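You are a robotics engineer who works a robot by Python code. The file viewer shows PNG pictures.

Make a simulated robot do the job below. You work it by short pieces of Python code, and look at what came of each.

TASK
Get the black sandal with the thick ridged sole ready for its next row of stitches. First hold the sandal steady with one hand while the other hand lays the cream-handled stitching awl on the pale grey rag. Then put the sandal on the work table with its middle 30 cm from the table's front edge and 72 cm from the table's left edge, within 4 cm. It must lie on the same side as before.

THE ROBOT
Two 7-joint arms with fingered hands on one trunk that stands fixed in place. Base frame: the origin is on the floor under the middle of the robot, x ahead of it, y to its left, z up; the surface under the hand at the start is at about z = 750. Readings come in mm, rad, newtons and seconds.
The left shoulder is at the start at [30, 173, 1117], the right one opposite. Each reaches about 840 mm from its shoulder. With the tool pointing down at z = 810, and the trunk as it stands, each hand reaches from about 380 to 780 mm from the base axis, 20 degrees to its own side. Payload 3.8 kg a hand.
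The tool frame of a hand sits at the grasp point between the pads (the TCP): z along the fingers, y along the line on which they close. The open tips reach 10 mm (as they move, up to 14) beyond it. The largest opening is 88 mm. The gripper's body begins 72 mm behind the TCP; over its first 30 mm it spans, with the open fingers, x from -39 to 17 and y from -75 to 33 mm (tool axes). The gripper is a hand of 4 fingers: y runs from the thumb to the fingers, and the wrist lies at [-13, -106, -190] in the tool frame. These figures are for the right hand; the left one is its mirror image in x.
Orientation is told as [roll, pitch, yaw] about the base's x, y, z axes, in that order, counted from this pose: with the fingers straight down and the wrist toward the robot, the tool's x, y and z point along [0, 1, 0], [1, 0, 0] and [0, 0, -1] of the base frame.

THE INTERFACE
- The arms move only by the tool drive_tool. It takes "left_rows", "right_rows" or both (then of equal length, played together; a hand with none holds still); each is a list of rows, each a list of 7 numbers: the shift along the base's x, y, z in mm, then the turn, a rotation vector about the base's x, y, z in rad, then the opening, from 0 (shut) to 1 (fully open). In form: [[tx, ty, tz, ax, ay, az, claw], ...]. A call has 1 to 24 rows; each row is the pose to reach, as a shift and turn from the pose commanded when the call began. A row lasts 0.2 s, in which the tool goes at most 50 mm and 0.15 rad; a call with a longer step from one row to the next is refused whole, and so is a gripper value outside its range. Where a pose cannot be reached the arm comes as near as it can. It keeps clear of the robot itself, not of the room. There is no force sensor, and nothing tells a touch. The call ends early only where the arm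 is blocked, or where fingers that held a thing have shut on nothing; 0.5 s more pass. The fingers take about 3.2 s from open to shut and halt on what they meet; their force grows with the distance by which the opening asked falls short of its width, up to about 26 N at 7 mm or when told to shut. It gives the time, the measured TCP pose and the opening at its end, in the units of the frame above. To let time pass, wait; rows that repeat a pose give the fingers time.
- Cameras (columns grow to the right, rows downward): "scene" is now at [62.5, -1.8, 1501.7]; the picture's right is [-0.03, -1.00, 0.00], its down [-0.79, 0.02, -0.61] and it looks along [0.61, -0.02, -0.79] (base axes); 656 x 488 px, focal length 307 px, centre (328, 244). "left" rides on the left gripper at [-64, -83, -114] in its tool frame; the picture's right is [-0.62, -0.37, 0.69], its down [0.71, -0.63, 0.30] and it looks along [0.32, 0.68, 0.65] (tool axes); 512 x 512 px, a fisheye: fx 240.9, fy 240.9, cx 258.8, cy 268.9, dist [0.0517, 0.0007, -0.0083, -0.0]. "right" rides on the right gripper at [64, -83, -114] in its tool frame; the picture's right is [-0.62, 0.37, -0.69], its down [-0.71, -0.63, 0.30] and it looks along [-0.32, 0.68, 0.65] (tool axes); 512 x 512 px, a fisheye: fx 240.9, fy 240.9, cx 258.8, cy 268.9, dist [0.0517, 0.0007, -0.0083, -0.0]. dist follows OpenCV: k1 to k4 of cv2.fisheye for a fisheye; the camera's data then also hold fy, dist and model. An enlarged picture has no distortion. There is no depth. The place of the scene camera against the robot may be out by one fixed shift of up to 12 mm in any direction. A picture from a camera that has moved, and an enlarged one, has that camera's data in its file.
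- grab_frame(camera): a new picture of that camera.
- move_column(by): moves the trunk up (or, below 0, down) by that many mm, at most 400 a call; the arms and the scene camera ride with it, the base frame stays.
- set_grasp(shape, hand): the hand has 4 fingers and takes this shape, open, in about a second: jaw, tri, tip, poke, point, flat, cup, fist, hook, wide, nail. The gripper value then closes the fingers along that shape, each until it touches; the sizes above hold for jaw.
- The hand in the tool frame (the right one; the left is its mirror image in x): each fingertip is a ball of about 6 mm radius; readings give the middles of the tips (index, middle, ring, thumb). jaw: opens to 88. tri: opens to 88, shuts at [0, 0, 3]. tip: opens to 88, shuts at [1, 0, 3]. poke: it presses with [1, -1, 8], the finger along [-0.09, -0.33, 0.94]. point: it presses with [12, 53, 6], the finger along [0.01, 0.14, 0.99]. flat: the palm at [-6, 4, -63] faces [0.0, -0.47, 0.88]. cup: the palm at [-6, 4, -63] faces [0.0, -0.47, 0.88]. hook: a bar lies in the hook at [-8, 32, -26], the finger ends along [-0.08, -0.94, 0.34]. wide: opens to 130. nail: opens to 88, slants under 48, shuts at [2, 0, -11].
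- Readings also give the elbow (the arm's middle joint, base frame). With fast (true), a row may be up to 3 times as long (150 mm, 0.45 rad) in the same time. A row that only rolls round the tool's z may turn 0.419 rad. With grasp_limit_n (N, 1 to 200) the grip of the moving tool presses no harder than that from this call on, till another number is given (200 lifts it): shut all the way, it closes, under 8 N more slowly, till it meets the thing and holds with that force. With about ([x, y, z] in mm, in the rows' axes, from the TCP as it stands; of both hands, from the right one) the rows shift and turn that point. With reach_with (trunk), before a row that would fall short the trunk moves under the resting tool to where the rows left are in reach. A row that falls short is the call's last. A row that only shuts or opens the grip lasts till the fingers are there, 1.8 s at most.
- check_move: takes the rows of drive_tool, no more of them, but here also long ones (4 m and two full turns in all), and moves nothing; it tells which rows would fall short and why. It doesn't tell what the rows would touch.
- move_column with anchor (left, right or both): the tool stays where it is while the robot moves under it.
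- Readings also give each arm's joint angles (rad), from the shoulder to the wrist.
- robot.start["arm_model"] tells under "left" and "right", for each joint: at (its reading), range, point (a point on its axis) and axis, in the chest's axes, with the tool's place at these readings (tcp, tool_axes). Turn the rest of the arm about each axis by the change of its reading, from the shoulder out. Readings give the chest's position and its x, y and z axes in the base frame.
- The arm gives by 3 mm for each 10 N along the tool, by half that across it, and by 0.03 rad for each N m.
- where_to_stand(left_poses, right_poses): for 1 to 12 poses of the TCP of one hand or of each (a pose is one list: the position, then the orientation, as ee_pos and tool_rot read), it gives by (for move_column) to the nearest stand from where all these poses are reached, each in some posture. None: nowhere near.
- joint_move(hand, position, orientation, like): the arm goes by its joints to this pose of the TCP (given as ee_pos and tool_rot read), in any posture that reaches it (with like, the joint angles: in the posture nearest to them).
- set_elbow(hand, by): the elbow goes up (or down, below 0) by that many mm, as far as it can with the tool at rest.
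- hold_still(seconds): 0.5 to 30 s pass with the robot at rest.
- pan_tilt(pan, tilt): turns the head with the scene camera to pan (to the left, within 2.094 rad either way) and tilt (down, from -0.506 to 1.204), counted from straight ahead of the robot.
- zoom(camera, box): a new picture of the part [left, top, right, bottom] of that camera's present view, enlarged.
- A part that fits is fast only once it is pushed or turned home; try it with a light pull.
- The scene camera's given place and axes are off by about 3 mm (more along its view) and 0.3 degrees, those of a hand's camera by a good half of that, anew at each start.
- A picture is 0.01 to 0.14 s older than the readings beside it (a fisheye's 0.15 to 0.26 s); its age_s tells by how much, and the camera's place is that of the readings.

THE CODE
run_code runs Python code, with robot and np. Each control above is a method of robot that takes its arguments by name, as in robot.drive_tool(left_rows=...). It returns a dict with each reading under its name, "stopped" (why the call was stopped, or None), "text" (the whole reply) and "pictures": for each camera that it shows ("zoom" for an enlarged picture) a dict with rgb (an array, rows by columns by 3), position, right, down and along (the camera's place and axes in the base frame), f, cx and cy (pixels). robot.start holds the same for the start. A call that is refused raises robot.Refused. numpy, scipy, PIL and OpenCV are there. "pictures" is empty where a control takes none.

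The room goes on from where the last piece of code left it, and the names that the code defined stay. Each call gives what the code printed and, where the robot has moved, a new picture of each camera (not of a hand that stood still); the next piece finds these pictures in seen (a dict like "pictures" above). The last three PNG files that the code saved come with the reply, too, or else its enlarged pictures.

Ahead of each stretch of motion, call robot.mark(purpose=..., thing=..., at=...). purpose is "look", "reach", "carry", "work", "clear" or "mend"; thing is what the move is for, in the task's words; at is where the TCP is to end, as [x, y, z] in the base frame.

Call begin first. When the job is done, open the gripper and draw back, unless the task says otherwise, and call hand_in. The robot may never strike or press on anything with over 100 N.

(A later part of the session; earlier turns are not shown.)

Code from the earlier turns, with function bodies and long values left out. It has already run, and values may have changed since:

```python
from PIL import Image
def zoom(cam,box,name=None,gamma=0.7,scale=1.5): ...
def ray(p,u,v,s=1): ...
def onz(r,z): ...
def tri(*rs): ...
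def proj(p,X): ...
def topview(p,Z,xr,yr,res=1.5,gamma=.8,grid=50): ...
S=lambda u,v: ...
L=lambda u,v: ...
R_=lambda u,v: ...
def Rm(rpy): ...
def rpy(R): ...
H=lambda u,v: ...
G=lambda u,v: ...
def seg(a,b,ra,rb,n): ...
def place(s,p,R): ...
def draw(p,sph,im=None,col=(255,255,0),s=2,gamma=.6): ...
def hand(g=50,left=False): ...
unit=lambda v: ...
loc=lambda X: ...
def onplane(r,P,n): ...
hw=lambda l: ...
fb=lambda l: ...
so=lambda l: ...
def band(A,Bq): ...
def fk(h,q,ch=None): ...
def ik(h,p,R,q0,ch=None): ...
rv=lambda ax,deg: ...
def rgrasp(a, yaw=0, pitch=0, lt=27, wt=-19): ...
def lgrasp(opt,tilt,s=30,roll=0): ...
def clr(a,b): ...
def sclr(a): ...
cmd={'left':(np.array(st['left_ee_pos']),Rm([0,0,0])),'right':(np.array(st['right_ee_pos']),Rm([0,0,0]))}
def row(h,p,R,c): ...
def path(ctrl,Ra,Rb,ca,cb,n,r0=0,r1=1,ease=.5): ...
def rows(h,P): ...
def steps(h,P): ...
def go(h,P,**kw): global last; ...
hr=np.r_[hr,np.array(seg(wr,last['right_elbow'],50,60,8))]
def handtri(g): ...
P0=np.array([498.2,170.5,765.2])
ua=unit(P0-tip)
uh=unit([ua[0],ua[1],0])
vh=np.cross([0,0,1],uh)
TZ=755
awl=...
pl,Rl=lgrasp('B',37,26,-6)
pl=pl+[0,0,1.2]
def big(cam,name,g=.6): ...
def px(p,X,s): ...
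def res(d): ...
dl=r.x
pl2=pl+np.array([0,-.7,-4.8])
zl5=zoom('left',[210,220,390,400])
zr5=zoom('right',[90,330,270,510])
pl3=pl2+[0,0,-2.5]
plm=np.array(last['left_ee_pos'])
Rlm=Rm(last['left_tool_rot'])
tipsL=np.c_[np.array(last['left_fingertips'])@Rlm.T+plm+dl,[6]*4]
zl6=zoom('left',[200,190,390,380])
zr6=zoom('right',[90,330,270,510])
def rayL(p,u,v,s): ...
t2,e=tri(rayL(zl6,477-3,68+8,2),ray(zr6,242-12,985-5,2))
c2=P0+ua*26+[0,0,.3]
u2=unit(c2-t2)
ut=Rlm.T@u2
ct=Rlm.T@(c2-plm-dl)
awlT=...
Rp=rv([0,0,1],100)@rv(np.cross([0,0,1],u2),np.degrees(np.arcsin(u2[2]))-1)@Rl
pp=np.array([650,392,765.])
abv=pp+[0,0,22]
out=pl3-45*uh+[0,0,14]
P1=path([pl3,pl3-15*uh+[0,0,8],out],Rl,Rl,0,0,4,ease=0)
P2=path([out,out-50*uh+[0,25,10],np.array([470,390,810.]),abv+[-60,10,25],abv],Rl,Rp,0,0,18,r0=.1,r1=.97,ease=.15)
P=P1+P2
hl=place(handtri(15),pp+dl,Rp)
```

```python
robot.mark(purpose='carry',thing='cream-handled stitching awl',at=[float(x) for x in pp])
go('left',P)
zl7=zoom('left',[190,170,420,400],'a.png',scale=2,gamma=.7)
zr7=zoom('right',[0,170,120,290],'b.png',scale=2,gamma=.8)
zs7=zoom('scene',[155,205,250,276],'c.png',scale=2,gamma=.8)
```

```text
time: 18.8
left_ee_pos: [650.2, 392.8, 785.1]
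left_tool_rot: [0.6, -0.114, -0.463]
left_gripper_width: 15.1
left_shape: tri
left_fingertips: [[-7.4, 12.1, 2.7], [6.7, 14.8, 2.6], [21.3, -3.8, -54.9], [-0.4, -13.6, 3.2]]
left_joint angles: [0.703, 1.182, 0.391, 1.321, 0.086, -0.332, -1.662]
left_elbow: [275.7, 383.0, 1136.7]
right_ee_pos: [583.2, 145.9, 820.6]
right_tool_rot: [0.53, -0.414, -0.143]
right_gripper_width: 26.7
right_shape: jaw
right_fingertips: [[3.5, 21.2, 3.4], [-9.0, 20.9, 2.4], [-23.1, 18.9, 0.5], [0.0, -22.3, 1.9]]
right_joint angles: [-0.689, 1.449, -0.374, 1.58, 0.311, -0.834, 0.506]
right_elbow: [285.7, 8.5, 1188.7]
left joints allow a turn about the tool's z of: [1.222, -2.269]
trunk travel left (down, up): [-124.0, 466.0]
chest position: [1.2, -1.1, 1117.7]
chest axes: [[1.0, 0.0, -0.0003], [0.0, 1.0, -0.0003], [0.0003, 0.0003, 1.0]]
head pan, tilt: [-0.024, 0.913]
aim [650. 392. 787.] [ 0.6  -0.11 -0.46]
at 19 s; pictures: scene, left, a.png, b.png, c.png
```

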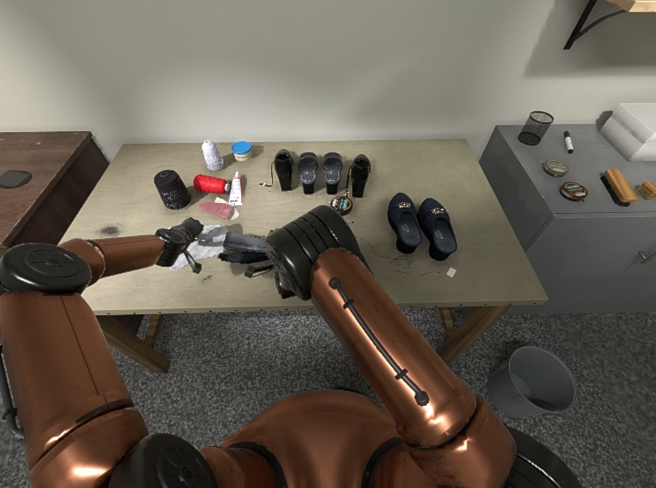

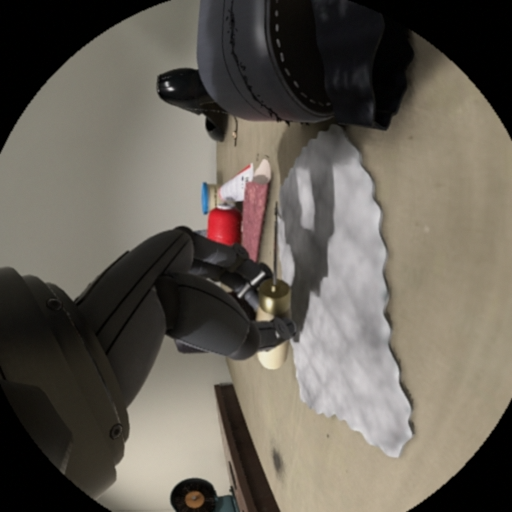

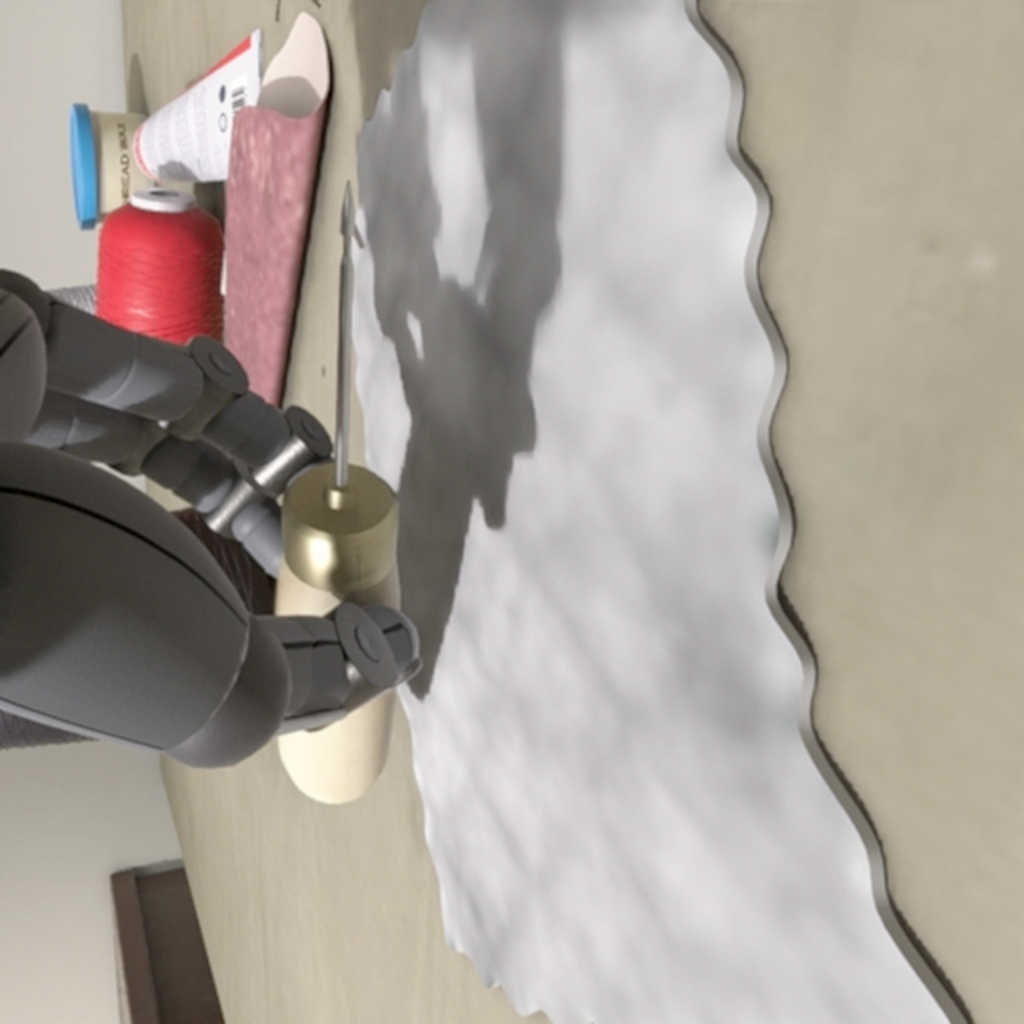

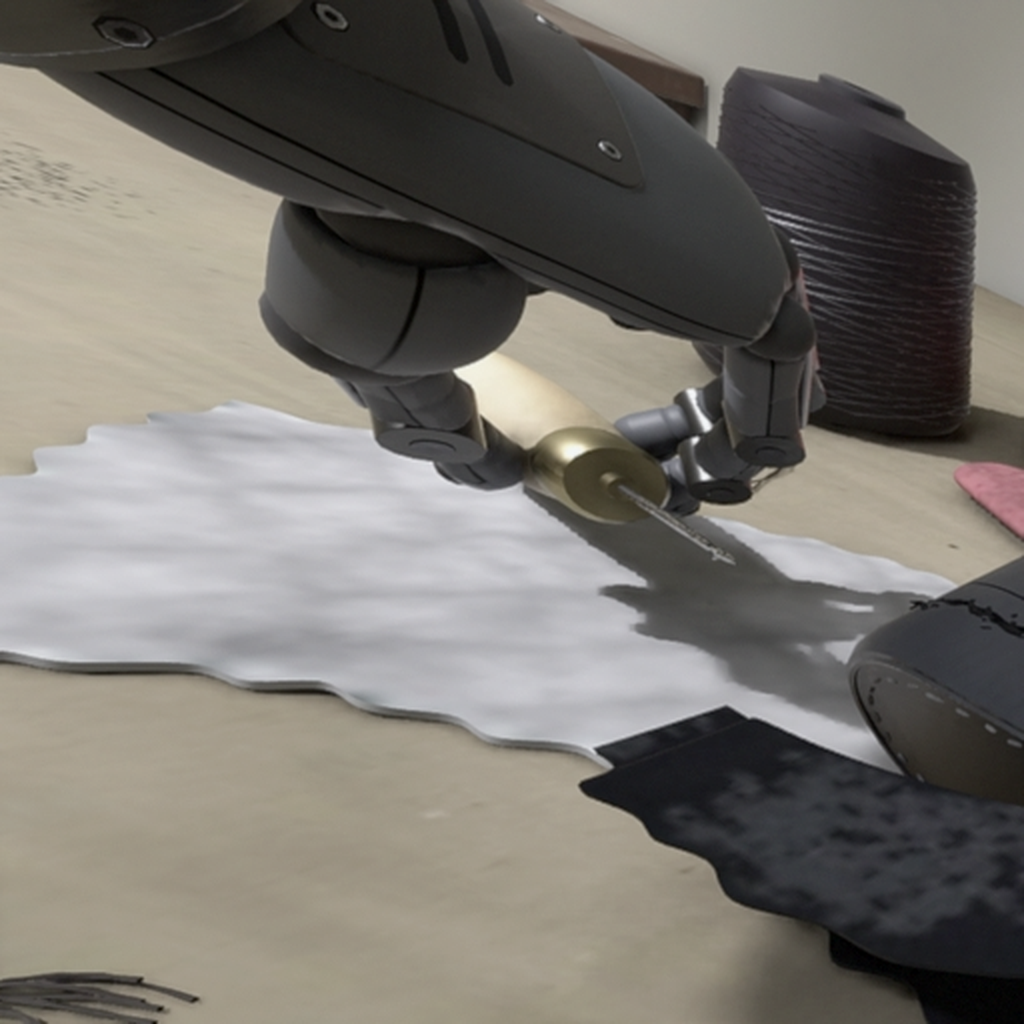

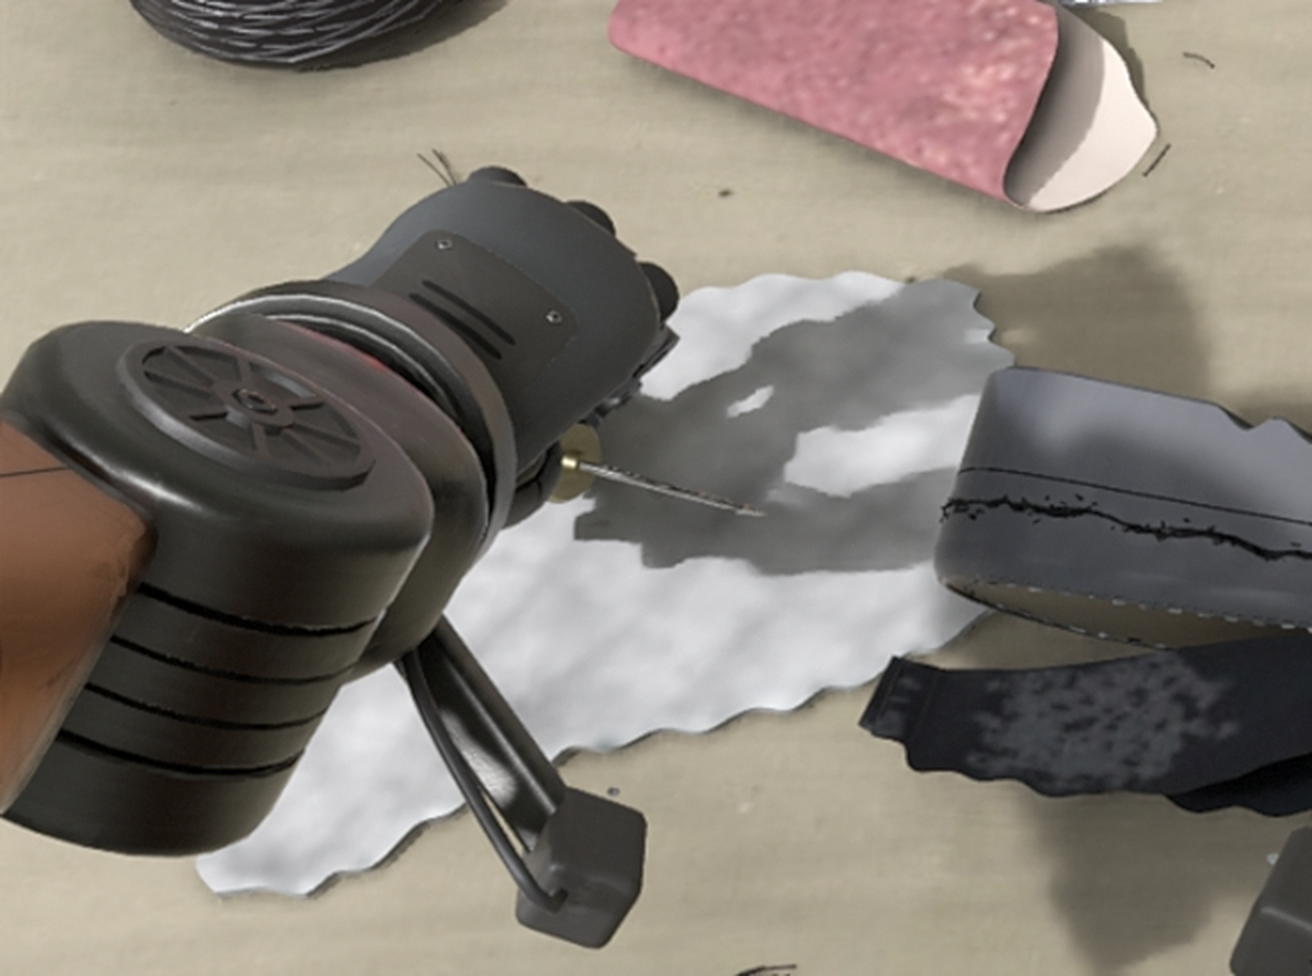

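```python
A=lambda u,v:ray(zl7,u,v,2); Bb=lambda u,v:ray(zr7,u,v,2); C=lambda u,v:ray(zs7,u,v,2)
for n,a,b,c in [('base',(341,486),(616,486),(579,465)),('tip',(348,178),(737,565),(765,514)),('speck',(324,372),(953,547),(725,193)),('pale spot',(982,263),(433,815),(745,808)),('dark spot',(932,245),None,None)]:
    if b: print(n,'all',tri(A(*a),Bb(*b),C(*c)),'\n   LS',tri(A(*a),C(*c)),'RS',tri(Bb(*b),C(*c)))
# rag near edge: left camera against scene
es=np.array([(470,800),(520,775),(555,758),(568,748),(605,752),(635,740),(660,729),(700,731),(730,716),(750,708),(790,709),(820,692),(850,686)])
dn=np.concatenate([np.linspace(es[i],es[i+1],20) for i in range(len(es)-1)])
for a in [(728,145),(757,205),(744,270),(775,355),(757,435),(780,520),(765,590)]:
    r=[tri(A(*a),C(*t)) for t in dn]; i=np.argmin([x[1][0] for x in r]); print('rag LS',r[i][0],dn[i])
for b in [(250,682),(320,682),(370,705),(450,716),(500,738),(580,745)]:
    r=[tri(Bb(*b),C(*t)) for t in dn]; i=np.argmin([x[1][0] for x in r]); print('rag RS',r[i][0],dn[i],r[i][1][0].round(2))
```

```text
base all (array([641.95, 372.77, 788.77]), array([2.02, 1.07, 1.  ])) 
   LS (array([644.18, 373.47, 786.79]), array([1.32, 1.32])) RS (array([641.89, 373.44, 789.61]), array([0.06, 0.06]))
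tip all (array([621.42, 325.4 , 795.93]), array([2.12, 0.47, 1.92])) 
   LS (array([621.16, 325.43, 795.81]), array([2.01, 2.01])) RS (array([624.  , 328.04, 794.45]), array([0.37, 0.37]))
speck all (array([755.48, 376.44, 751.5 ]), array([1.97, 0.49, 1.59])) 
   LS (array([756.05, 376.57, 750.87]), array([1.76, 1.76])) RS (array([757.03, 378.2 , 750.95]), array([0.47, 0.47]))
pale spot all (array([574.66, 333.44, 753.11]), array([1.52, 0.56, 1.83])) 
   LS (array([571.29, 332.45, 758.07]), array([1.39, 1.39])) RS (array([577.75, 336.36, 750.02]), array([0.62, 0.62]))
rag LS [610.9  320.57 747.77] [850. 686.]
rag LS [623.75 328.12 729.63] [850. 686.]
rag LS [609.76 335.89 742.71] [787.89 708.95]
rag LS [632.25 352.57 711.71] [775.26 708.63]
rag LS [604.72 357.31 742.34] [685.26 730.26]
rag LS [618.89 376.88 720.46] [642.89 736.53]
rag LS [599.48 377.25 743.02] [587.47 750.11]
rag RS [589.05 386.25 749.72] [523.68 773.21] 0.06
rag RS [592.39 377.18 752.97] [564.58 750.63] 0.03
rag RS [593.08 368.82 751.47] [606.58 751.37] 0.01
rag RS [598.4  360.1  750.96] [653.42 731.89] 0.04
rag RS [599.28 351.12 749.67] [697.89 730.89] 0.02
rag RS [603.83 339.81 751.45] [752.11 708.05] 0.01
at 19 s; pictures: none, as the robot has not moved
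```

```python
u3=unit([19.5,46.5,0]); Rp2=rv(np.cross([0,0,1],u3),-5)@Rp
pp=np.array([650,392,764.8])
robot.mark(purpose='carry',thing='cream-handled stitching awl',at=[float(x) for x in pp])
go('left',path([cmd['left'][0],pp],Rp,Rp2,0,0,4,r1=.8,ease=.7))
zl8=zoom('left',[190,170,420,400],'a.png',scale=2,gamma=.7)
zr8=zoom('right',[0,190,100,290],'b.png',scale=2,gamma=.8)
```

```text
time: 20.1
left_ee_pos: [650.4, 392.9, 764.9]
left_tool_rot: [0.683, -0.107, -0.474]
left_gripper_width: 15.1
left_shape: tri
left_fingertips: [[-7.4, 12.1, 2.7], [6.7, 14.8, 2.6], [21.3, -3.8, -54.9], [1.2, -13.8, 3.7]]
left_joint angles: [0.705, 1.246, 0.387, 1.306, 0.014, -0.436, -1.672]
left_elbow: [277.7, 382.8, 1118.2]
right_ee_pos: [583.2, 145.8, 820.6]
right_tool_rot: [0.53, -0.414, -0.143]
right_gripper_width: 26.7
right_shape: jaw
right_fingertips: [[3.5, 21.2, 3.4], [-9.0, 20.9, 2.4], [-23.1, 18.9, 0.5], [0.0, -22.3, 1.9]]
right_joint angles: [-0.689, 1.449, -0.374, 1.58, 0.311, -0.834, 0.506]
right_elbow: [285.7, 8.5, 1188.7]
left joints allow a turn about the tool's z of: [1.222, -2.094]
trunk travel left (down, up): [-124.0, 466.0]
chest position: [1.2, -1.2, 1117.7]
chest axes: [[1.0, 0.0, -0.0003], [0.0, 1.0, -0.0002], [0.0003, 0.0002, 1.0]]
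head pan, tilt: [-0.024, 0.913]
aim [650.  392.  764.8] [ 0.69 -0.1  -0.47]
at 20 s; pictures: scene, left, a.png, b.png
```

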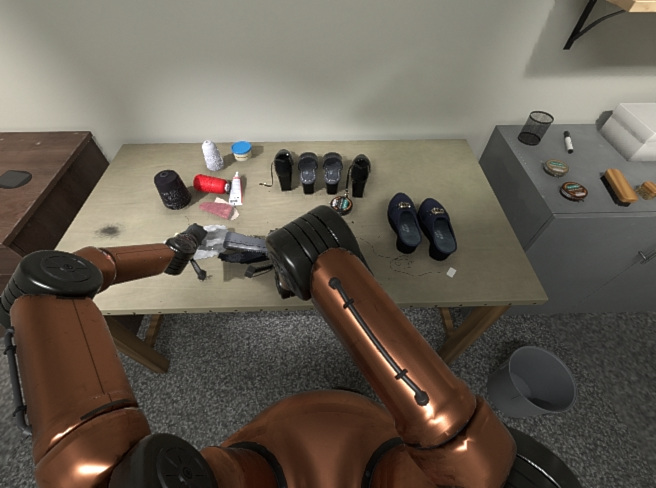

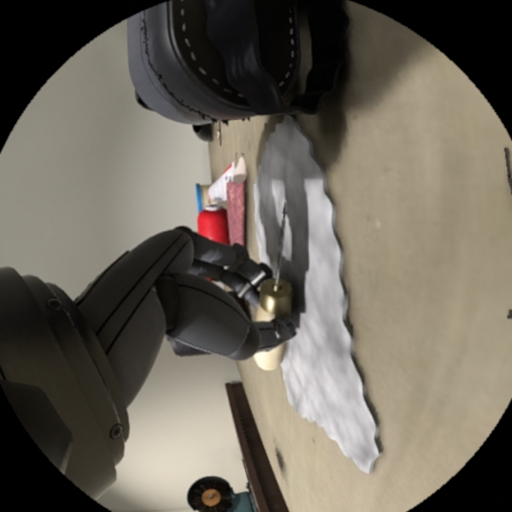

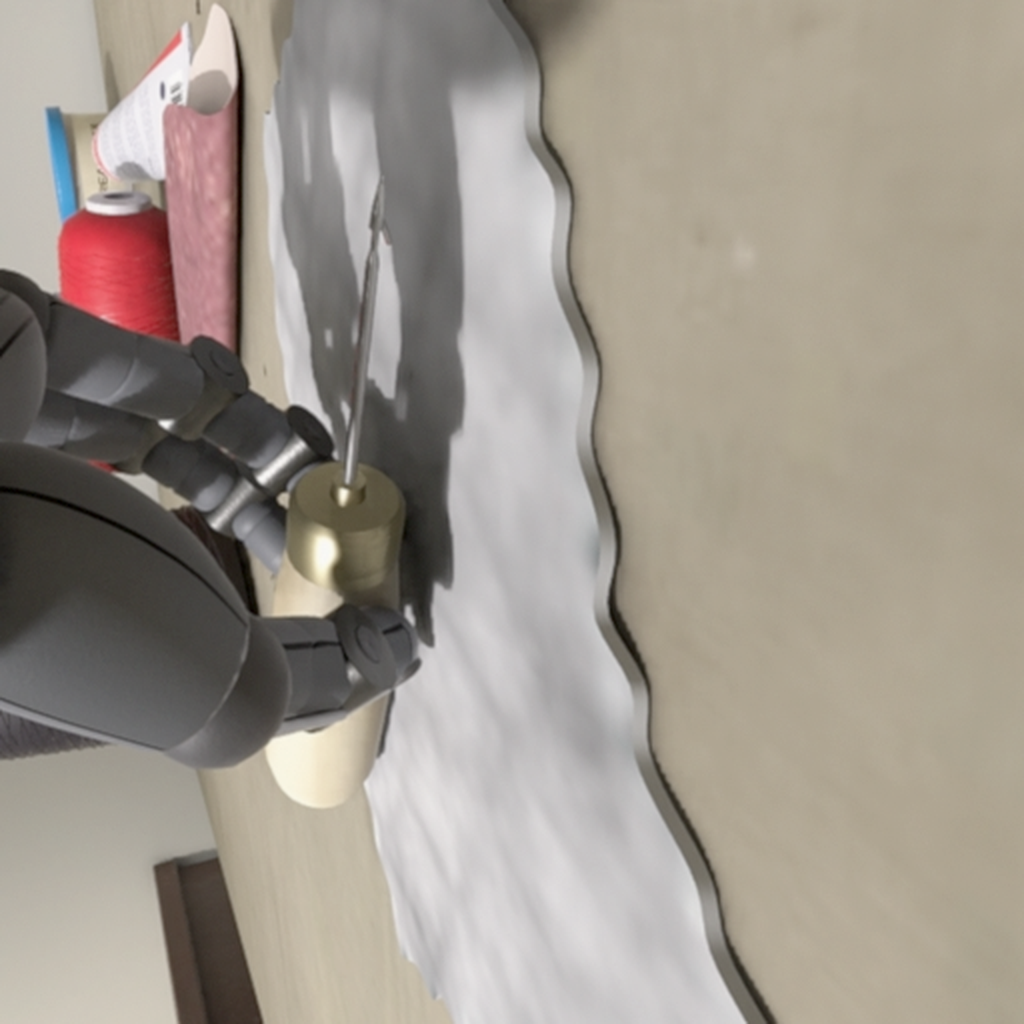

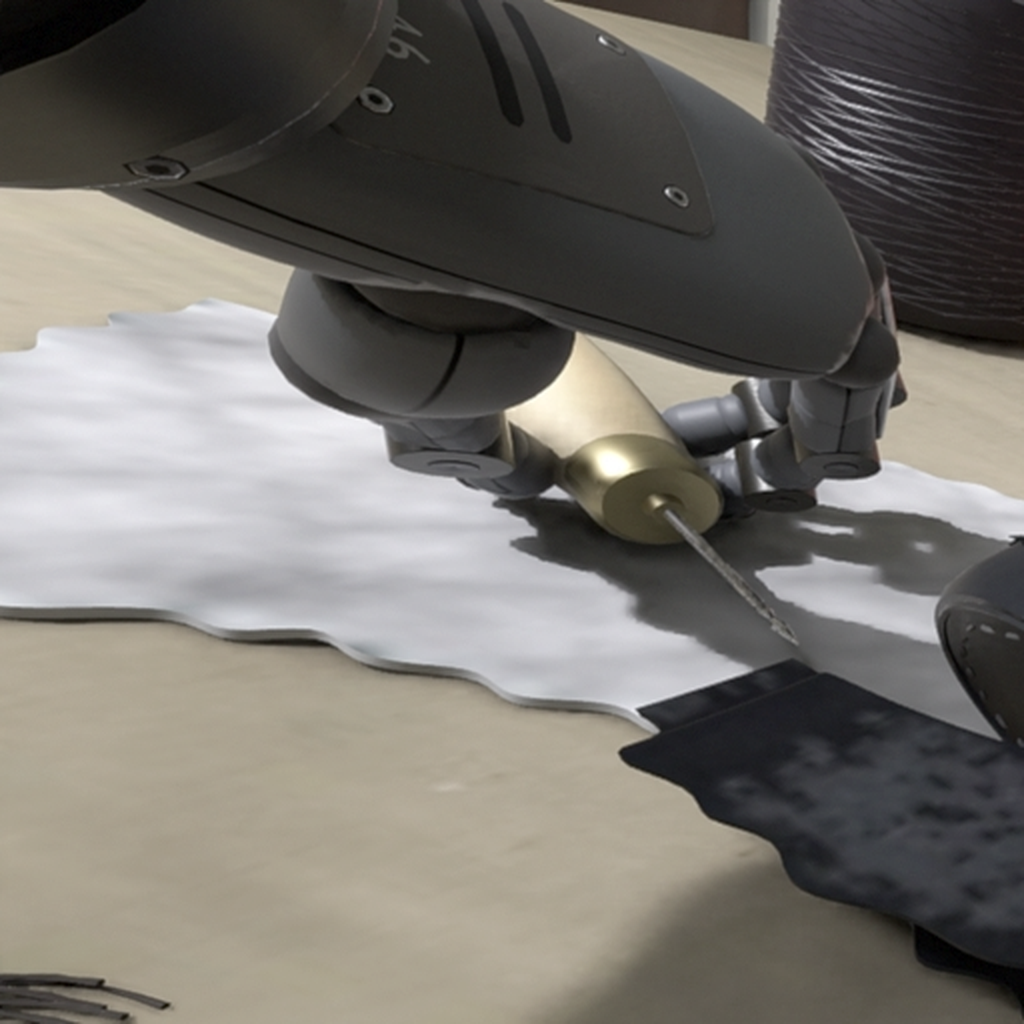

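```python
home_l=np.array([520,450,930.])
robot.mark(purpose='clear',thing='cream-handled stitching awl',at=[float(x) for x in home_l])
go('left',[(pp,Rp2,.4)])
zl9=zoom('left',[190,170,420,400],'a.png',scale=2,gamma=.7)
zr9=zoom('right',[0,190,100,290],'b.png',scale=2,gamma=.8)
```

```text
time: 21.1
left_ee_pos: [650.2, 392.9, 764.4]
left_tool_rot: [0.683, -0.107, -0.474]
left_gripper_width: 35.5
left_shape: tri
left_fingertips: [[-7.9, 22.9, 3.4], [7.3, 23.9, 3.3], [21.6, -6.2, -47.1], [0.1, -25.1, 1.8]]
left_joint angles: [0.705, 1.246, 0.387, 1.306, 0.014, -0.435, -1.672]
left_elbow: [277.7, 382.8, 1118.2]
right_ee_pos: [583.2, 145.8, 820.6]
right_tool_rot: [0.53, -0.414, -0.143]
right_gripper_width: 26.6
right_shape: jaw
right_fingertips: [[3.5, 21.2, 3.4], [-9.0, 20.9, 2.4], [-23.1, 18.9, 0.5], [0.0, -22.3, 1.9]]
right_joint angles: [-0.689, 1.449, -0.374, 1.58, 0.311, -0.834, 0.506]
right_elbow: [285.7, 8.5, 1188.7]
left joints allow a turn about the tool's z of: [1.222, -2.094]
trunk travel left (down, up): [-124.0, 466.0]
chest position: [1.3, -1.2, 1117.7]
chest axes: [[1.0, 0.0, -0.0004], [0.0, 1.0, -0.0002], [0.0004, 0.0002, 1.0]]
head pan, tilt: [-0.024, 0.913]
aim [650.  392.  764.8] [ 0.69 -0.1  -0.47]
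at 21 s; pictures: scene, left, a.png, b.png
```

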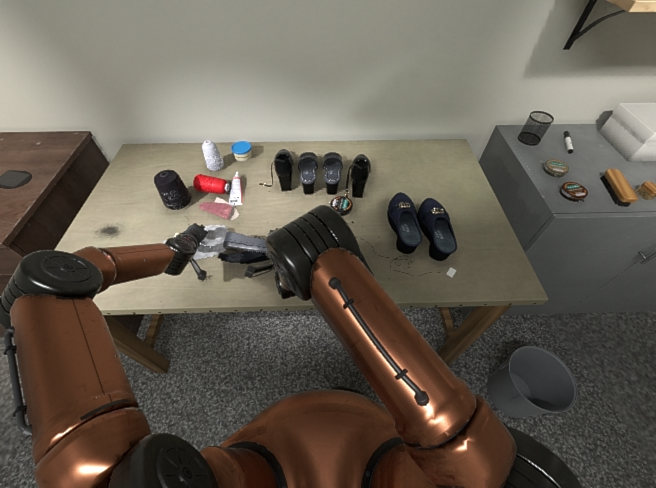

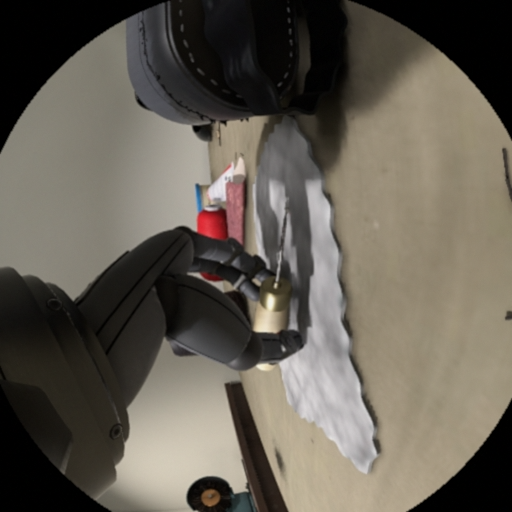

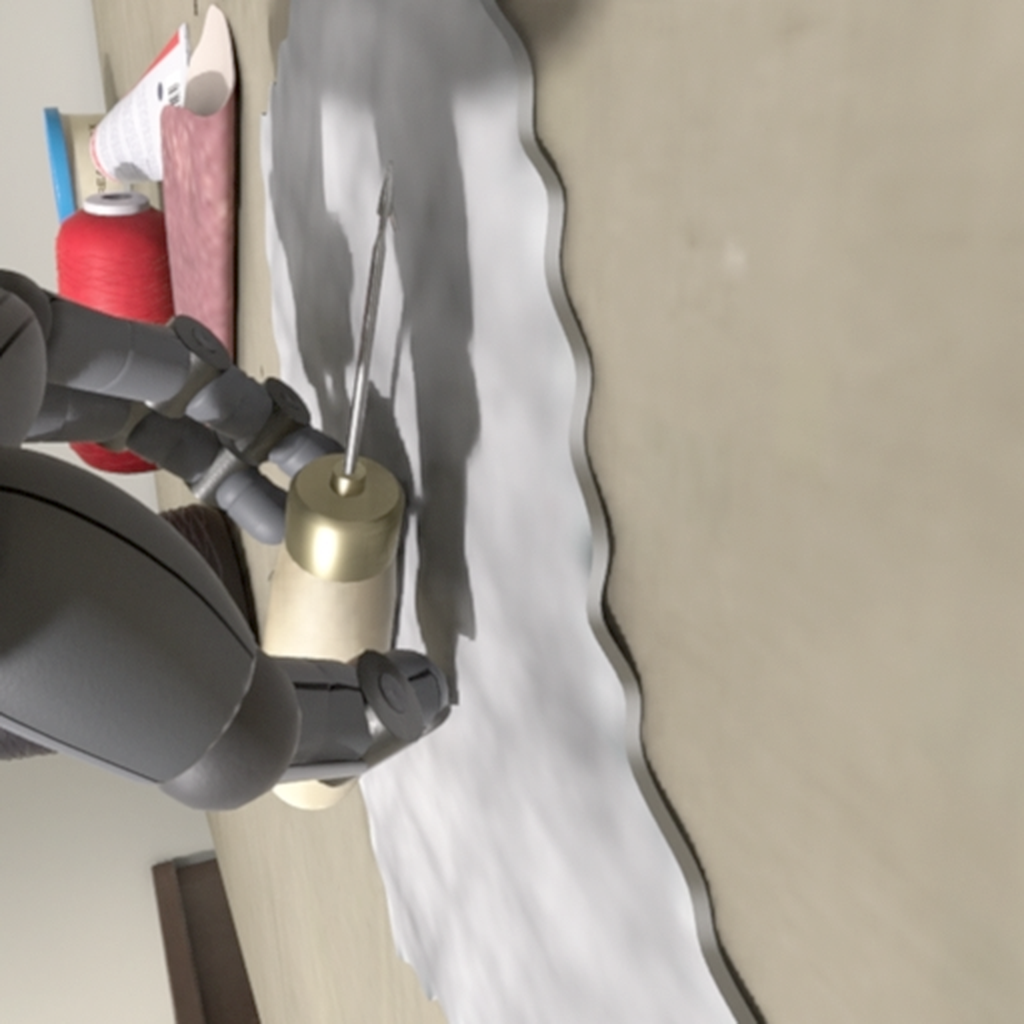

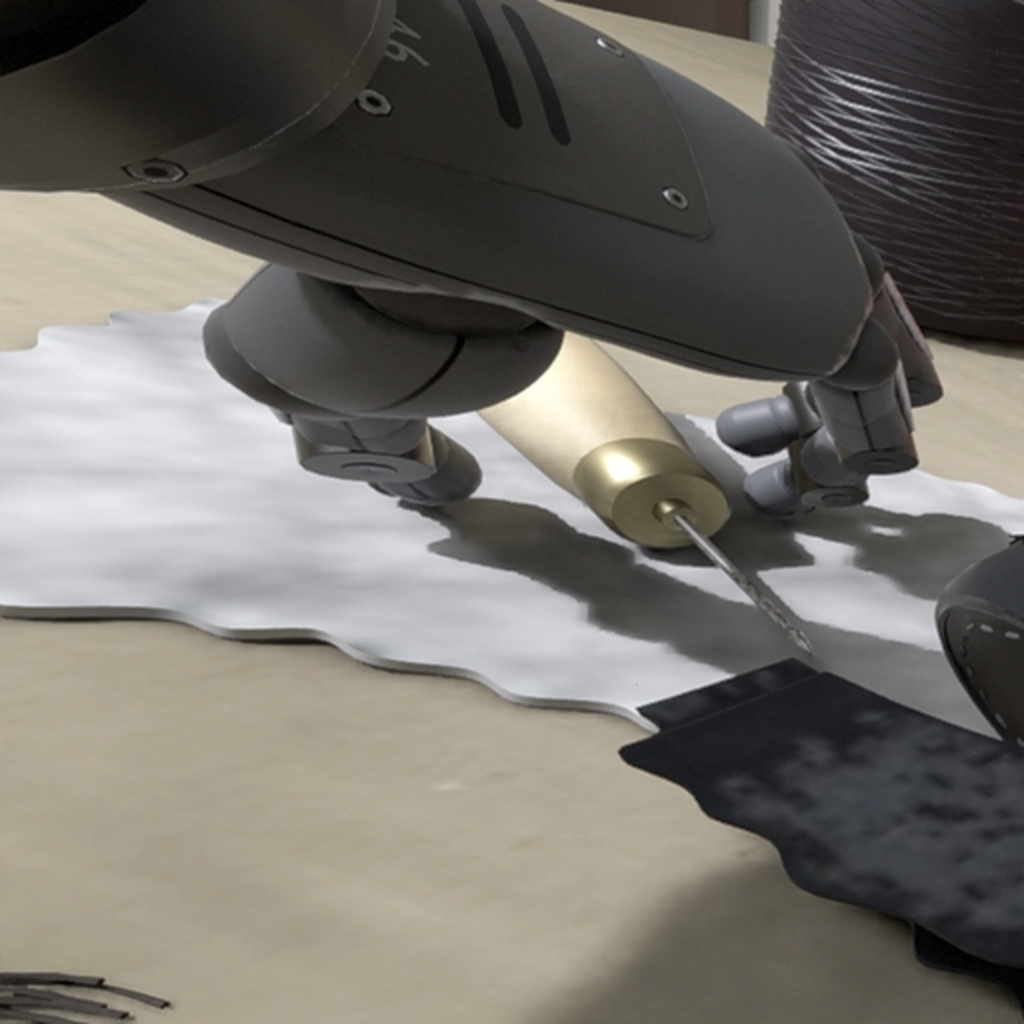

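```python
home_l=np.array([500,460,920.])
robot.mark(purpose='clear',thing='cream-handled stitching awl',at=[float(x) for x in home_l])
P=path([pp,pp+[0,0,100],home_l],Rp2,Rm([.4,-.05,-.5]),.4,1,9,r0=.15,ease=.6)
print(steps('left',P)); chk=robot.check_move(left_rows=rows('left',P))['text']; print(chk)
if chk.startswith('every'): go('left',P)
fr0=big('right','a.png')
zs10=zoom('scene',[150,170,370,334],'b.png',scale=2,gamma=.8)
```

```text
(np.float64(34.83380091885676), 0.04981076454635853)
every row is in reach
left fingertips at the last pose, as now bent (base frame): [[518.0, 442.0, 916.0], [524.0, 455.0, 922.0], [493.0, 465.0, 972.0], [478.0, 472.0, 918.0]]
time: 23.3
left_ee_pos: [498.9, 456.2, 920.1]
left_tool_rot: [0.4, -0.051, -0.502]
left_gripper_width: 85.5
left_shape: tri
left_fingertips: [[-7.0, 48.9, 1.8], [6.7, 50.0, 3.1], [21.6, -6.2, -47.1], [-0.2, -50.2, 1.7]]
left_joint angles: [1.14, 0.623, 0.614, 1.796, 0.077, 0.042, -1.611]
left_elbow: [138.6, 432.7, 1285.0]
right_ee_pos: [583.1, 145.8, 820.5]
right_tool_rot: [0.53, -0.414, -0.143]
right_gripper_width: 26.6
right_shape: jaw
right_fingertips: [[3.5, 21.2, 3.4], [-9.0, 19.9, 3.0], [-23.1, 18.9, 0.5], [0.0, -22.3, 1.9]]
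right_joint angles: [-0.689, 1.449, -0.374, 1.58, 0.311, -0.834, 0.506]
right_elbow: [285.7, 8.5, 1188.7]
left joints allow a turn about the tool's z of: [2.793, -6.283]
trunk travel left (down, up): [-124.0, 466.0]
chest position: [1.2, -1.2, 1117.5]
chest axes: [[1.0, -0.0001, -0.0004], [0.0001, 1.0, -0.0002], [0.0004, 0.0002, 1.0]]
head pan, tilt: [-0.024, 0.913]
aim [500. 460. 920.] [ 0.4  -0.05 -0.5 ]
at 23 s; pictures: scene, left, a.png, b.png
```

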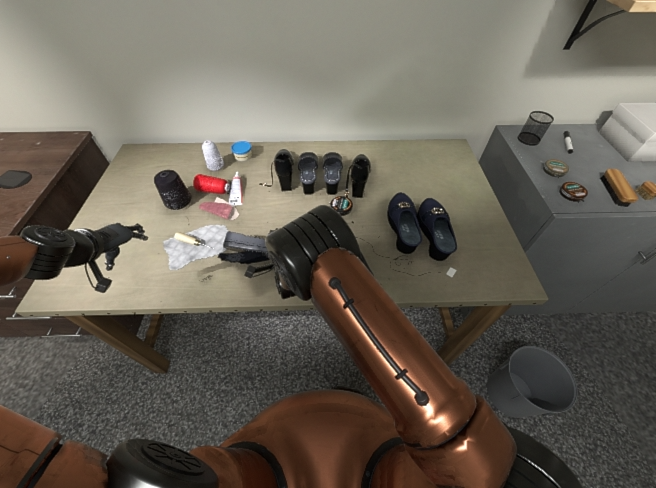

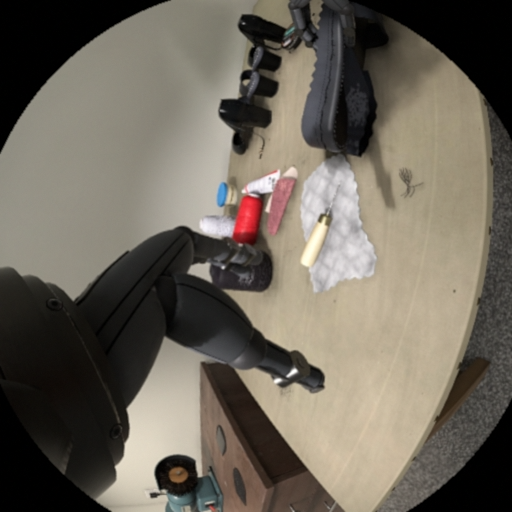

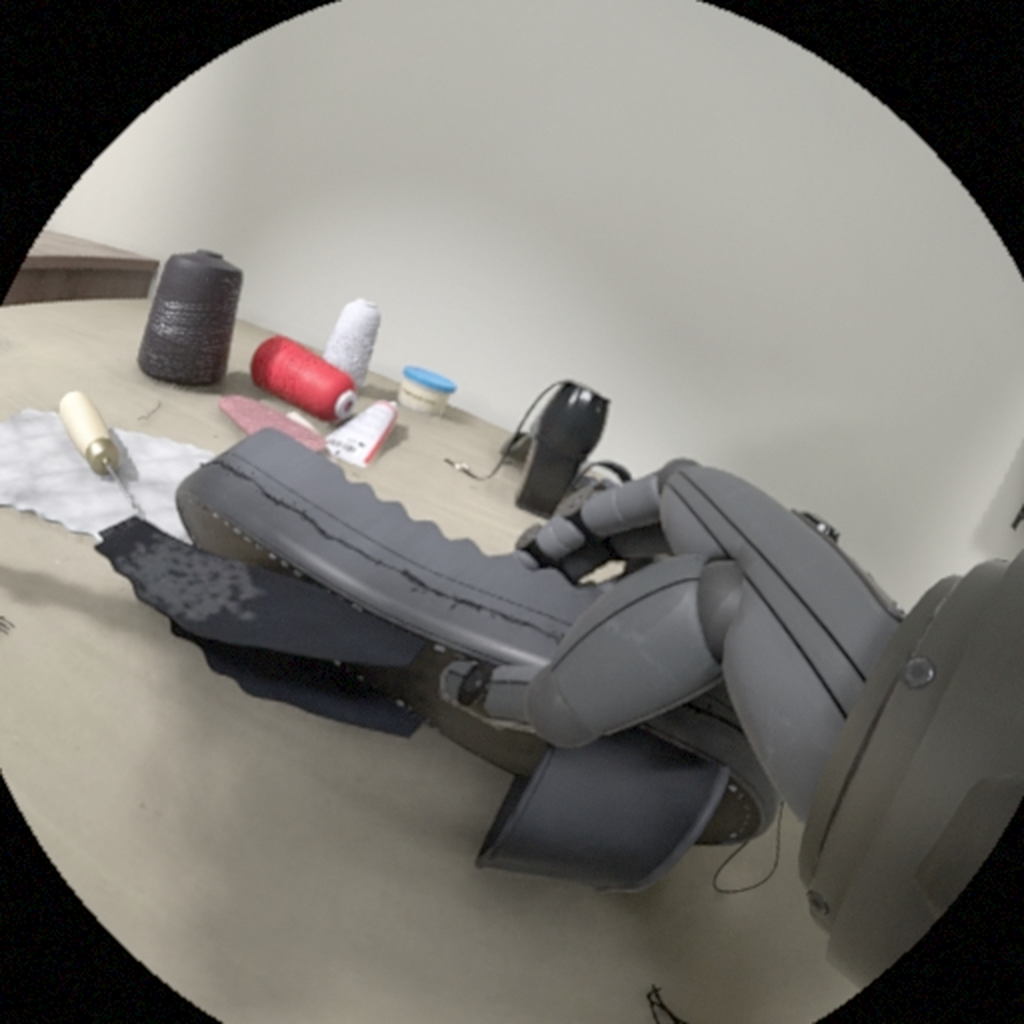

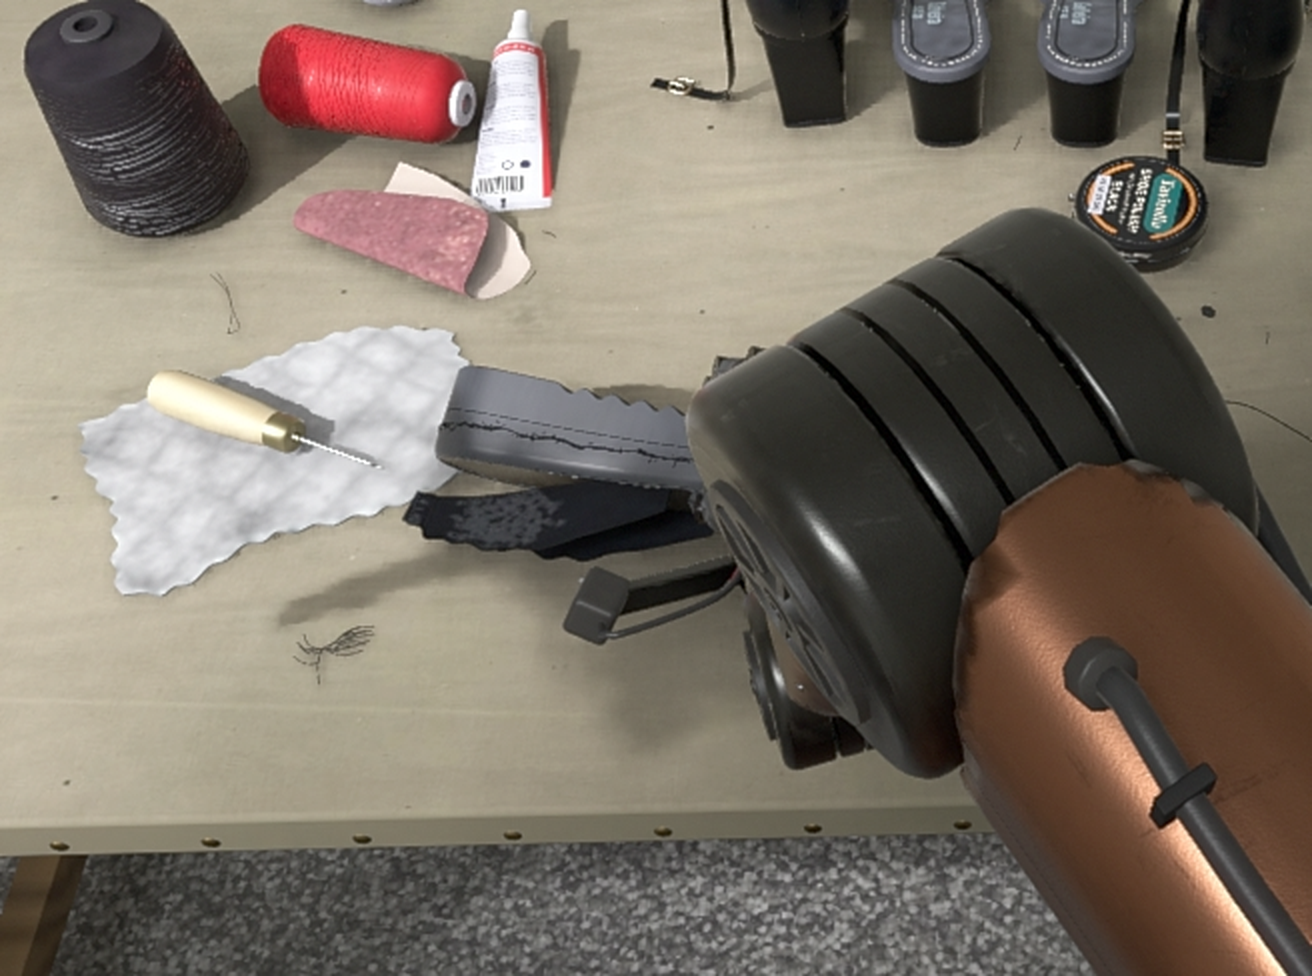

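```python
zs11=zoom('scene',[155,205,250,276],'a.png',scale=2,gamma=.9)
zl11=zoom('left',[265,150,405,295],'b.png',scale=2,gamma=.9)
print('earlier: base',onz(ray(zs10,298,436,2),763),'tip',onz(ray(zs10,383,469,2),760),'butt',onz(ray(zs10,150,385,2),767))
print('at release: base',onz(ray(zr9,678,517,2),763),'tip',onz(ray(zr9,815,658,2),760))
r=robot.hold_still(seconds=1.0); print(r['time'])
zs12=zoom('scene',[155,205,250,276],'c.png',scale=2,gamma=.9)
```

```text
earlier: base [646.23 374.36 763.  ] tip [626.21 327.93 760.  ] butt [678.8  457.07 767.  ]
at release: base [644.98 374.16 763.  ] tip [625.08 325.46 760.  ]
24.3
at 24 s; pictures: scene, a.png, b.png, c.png
```

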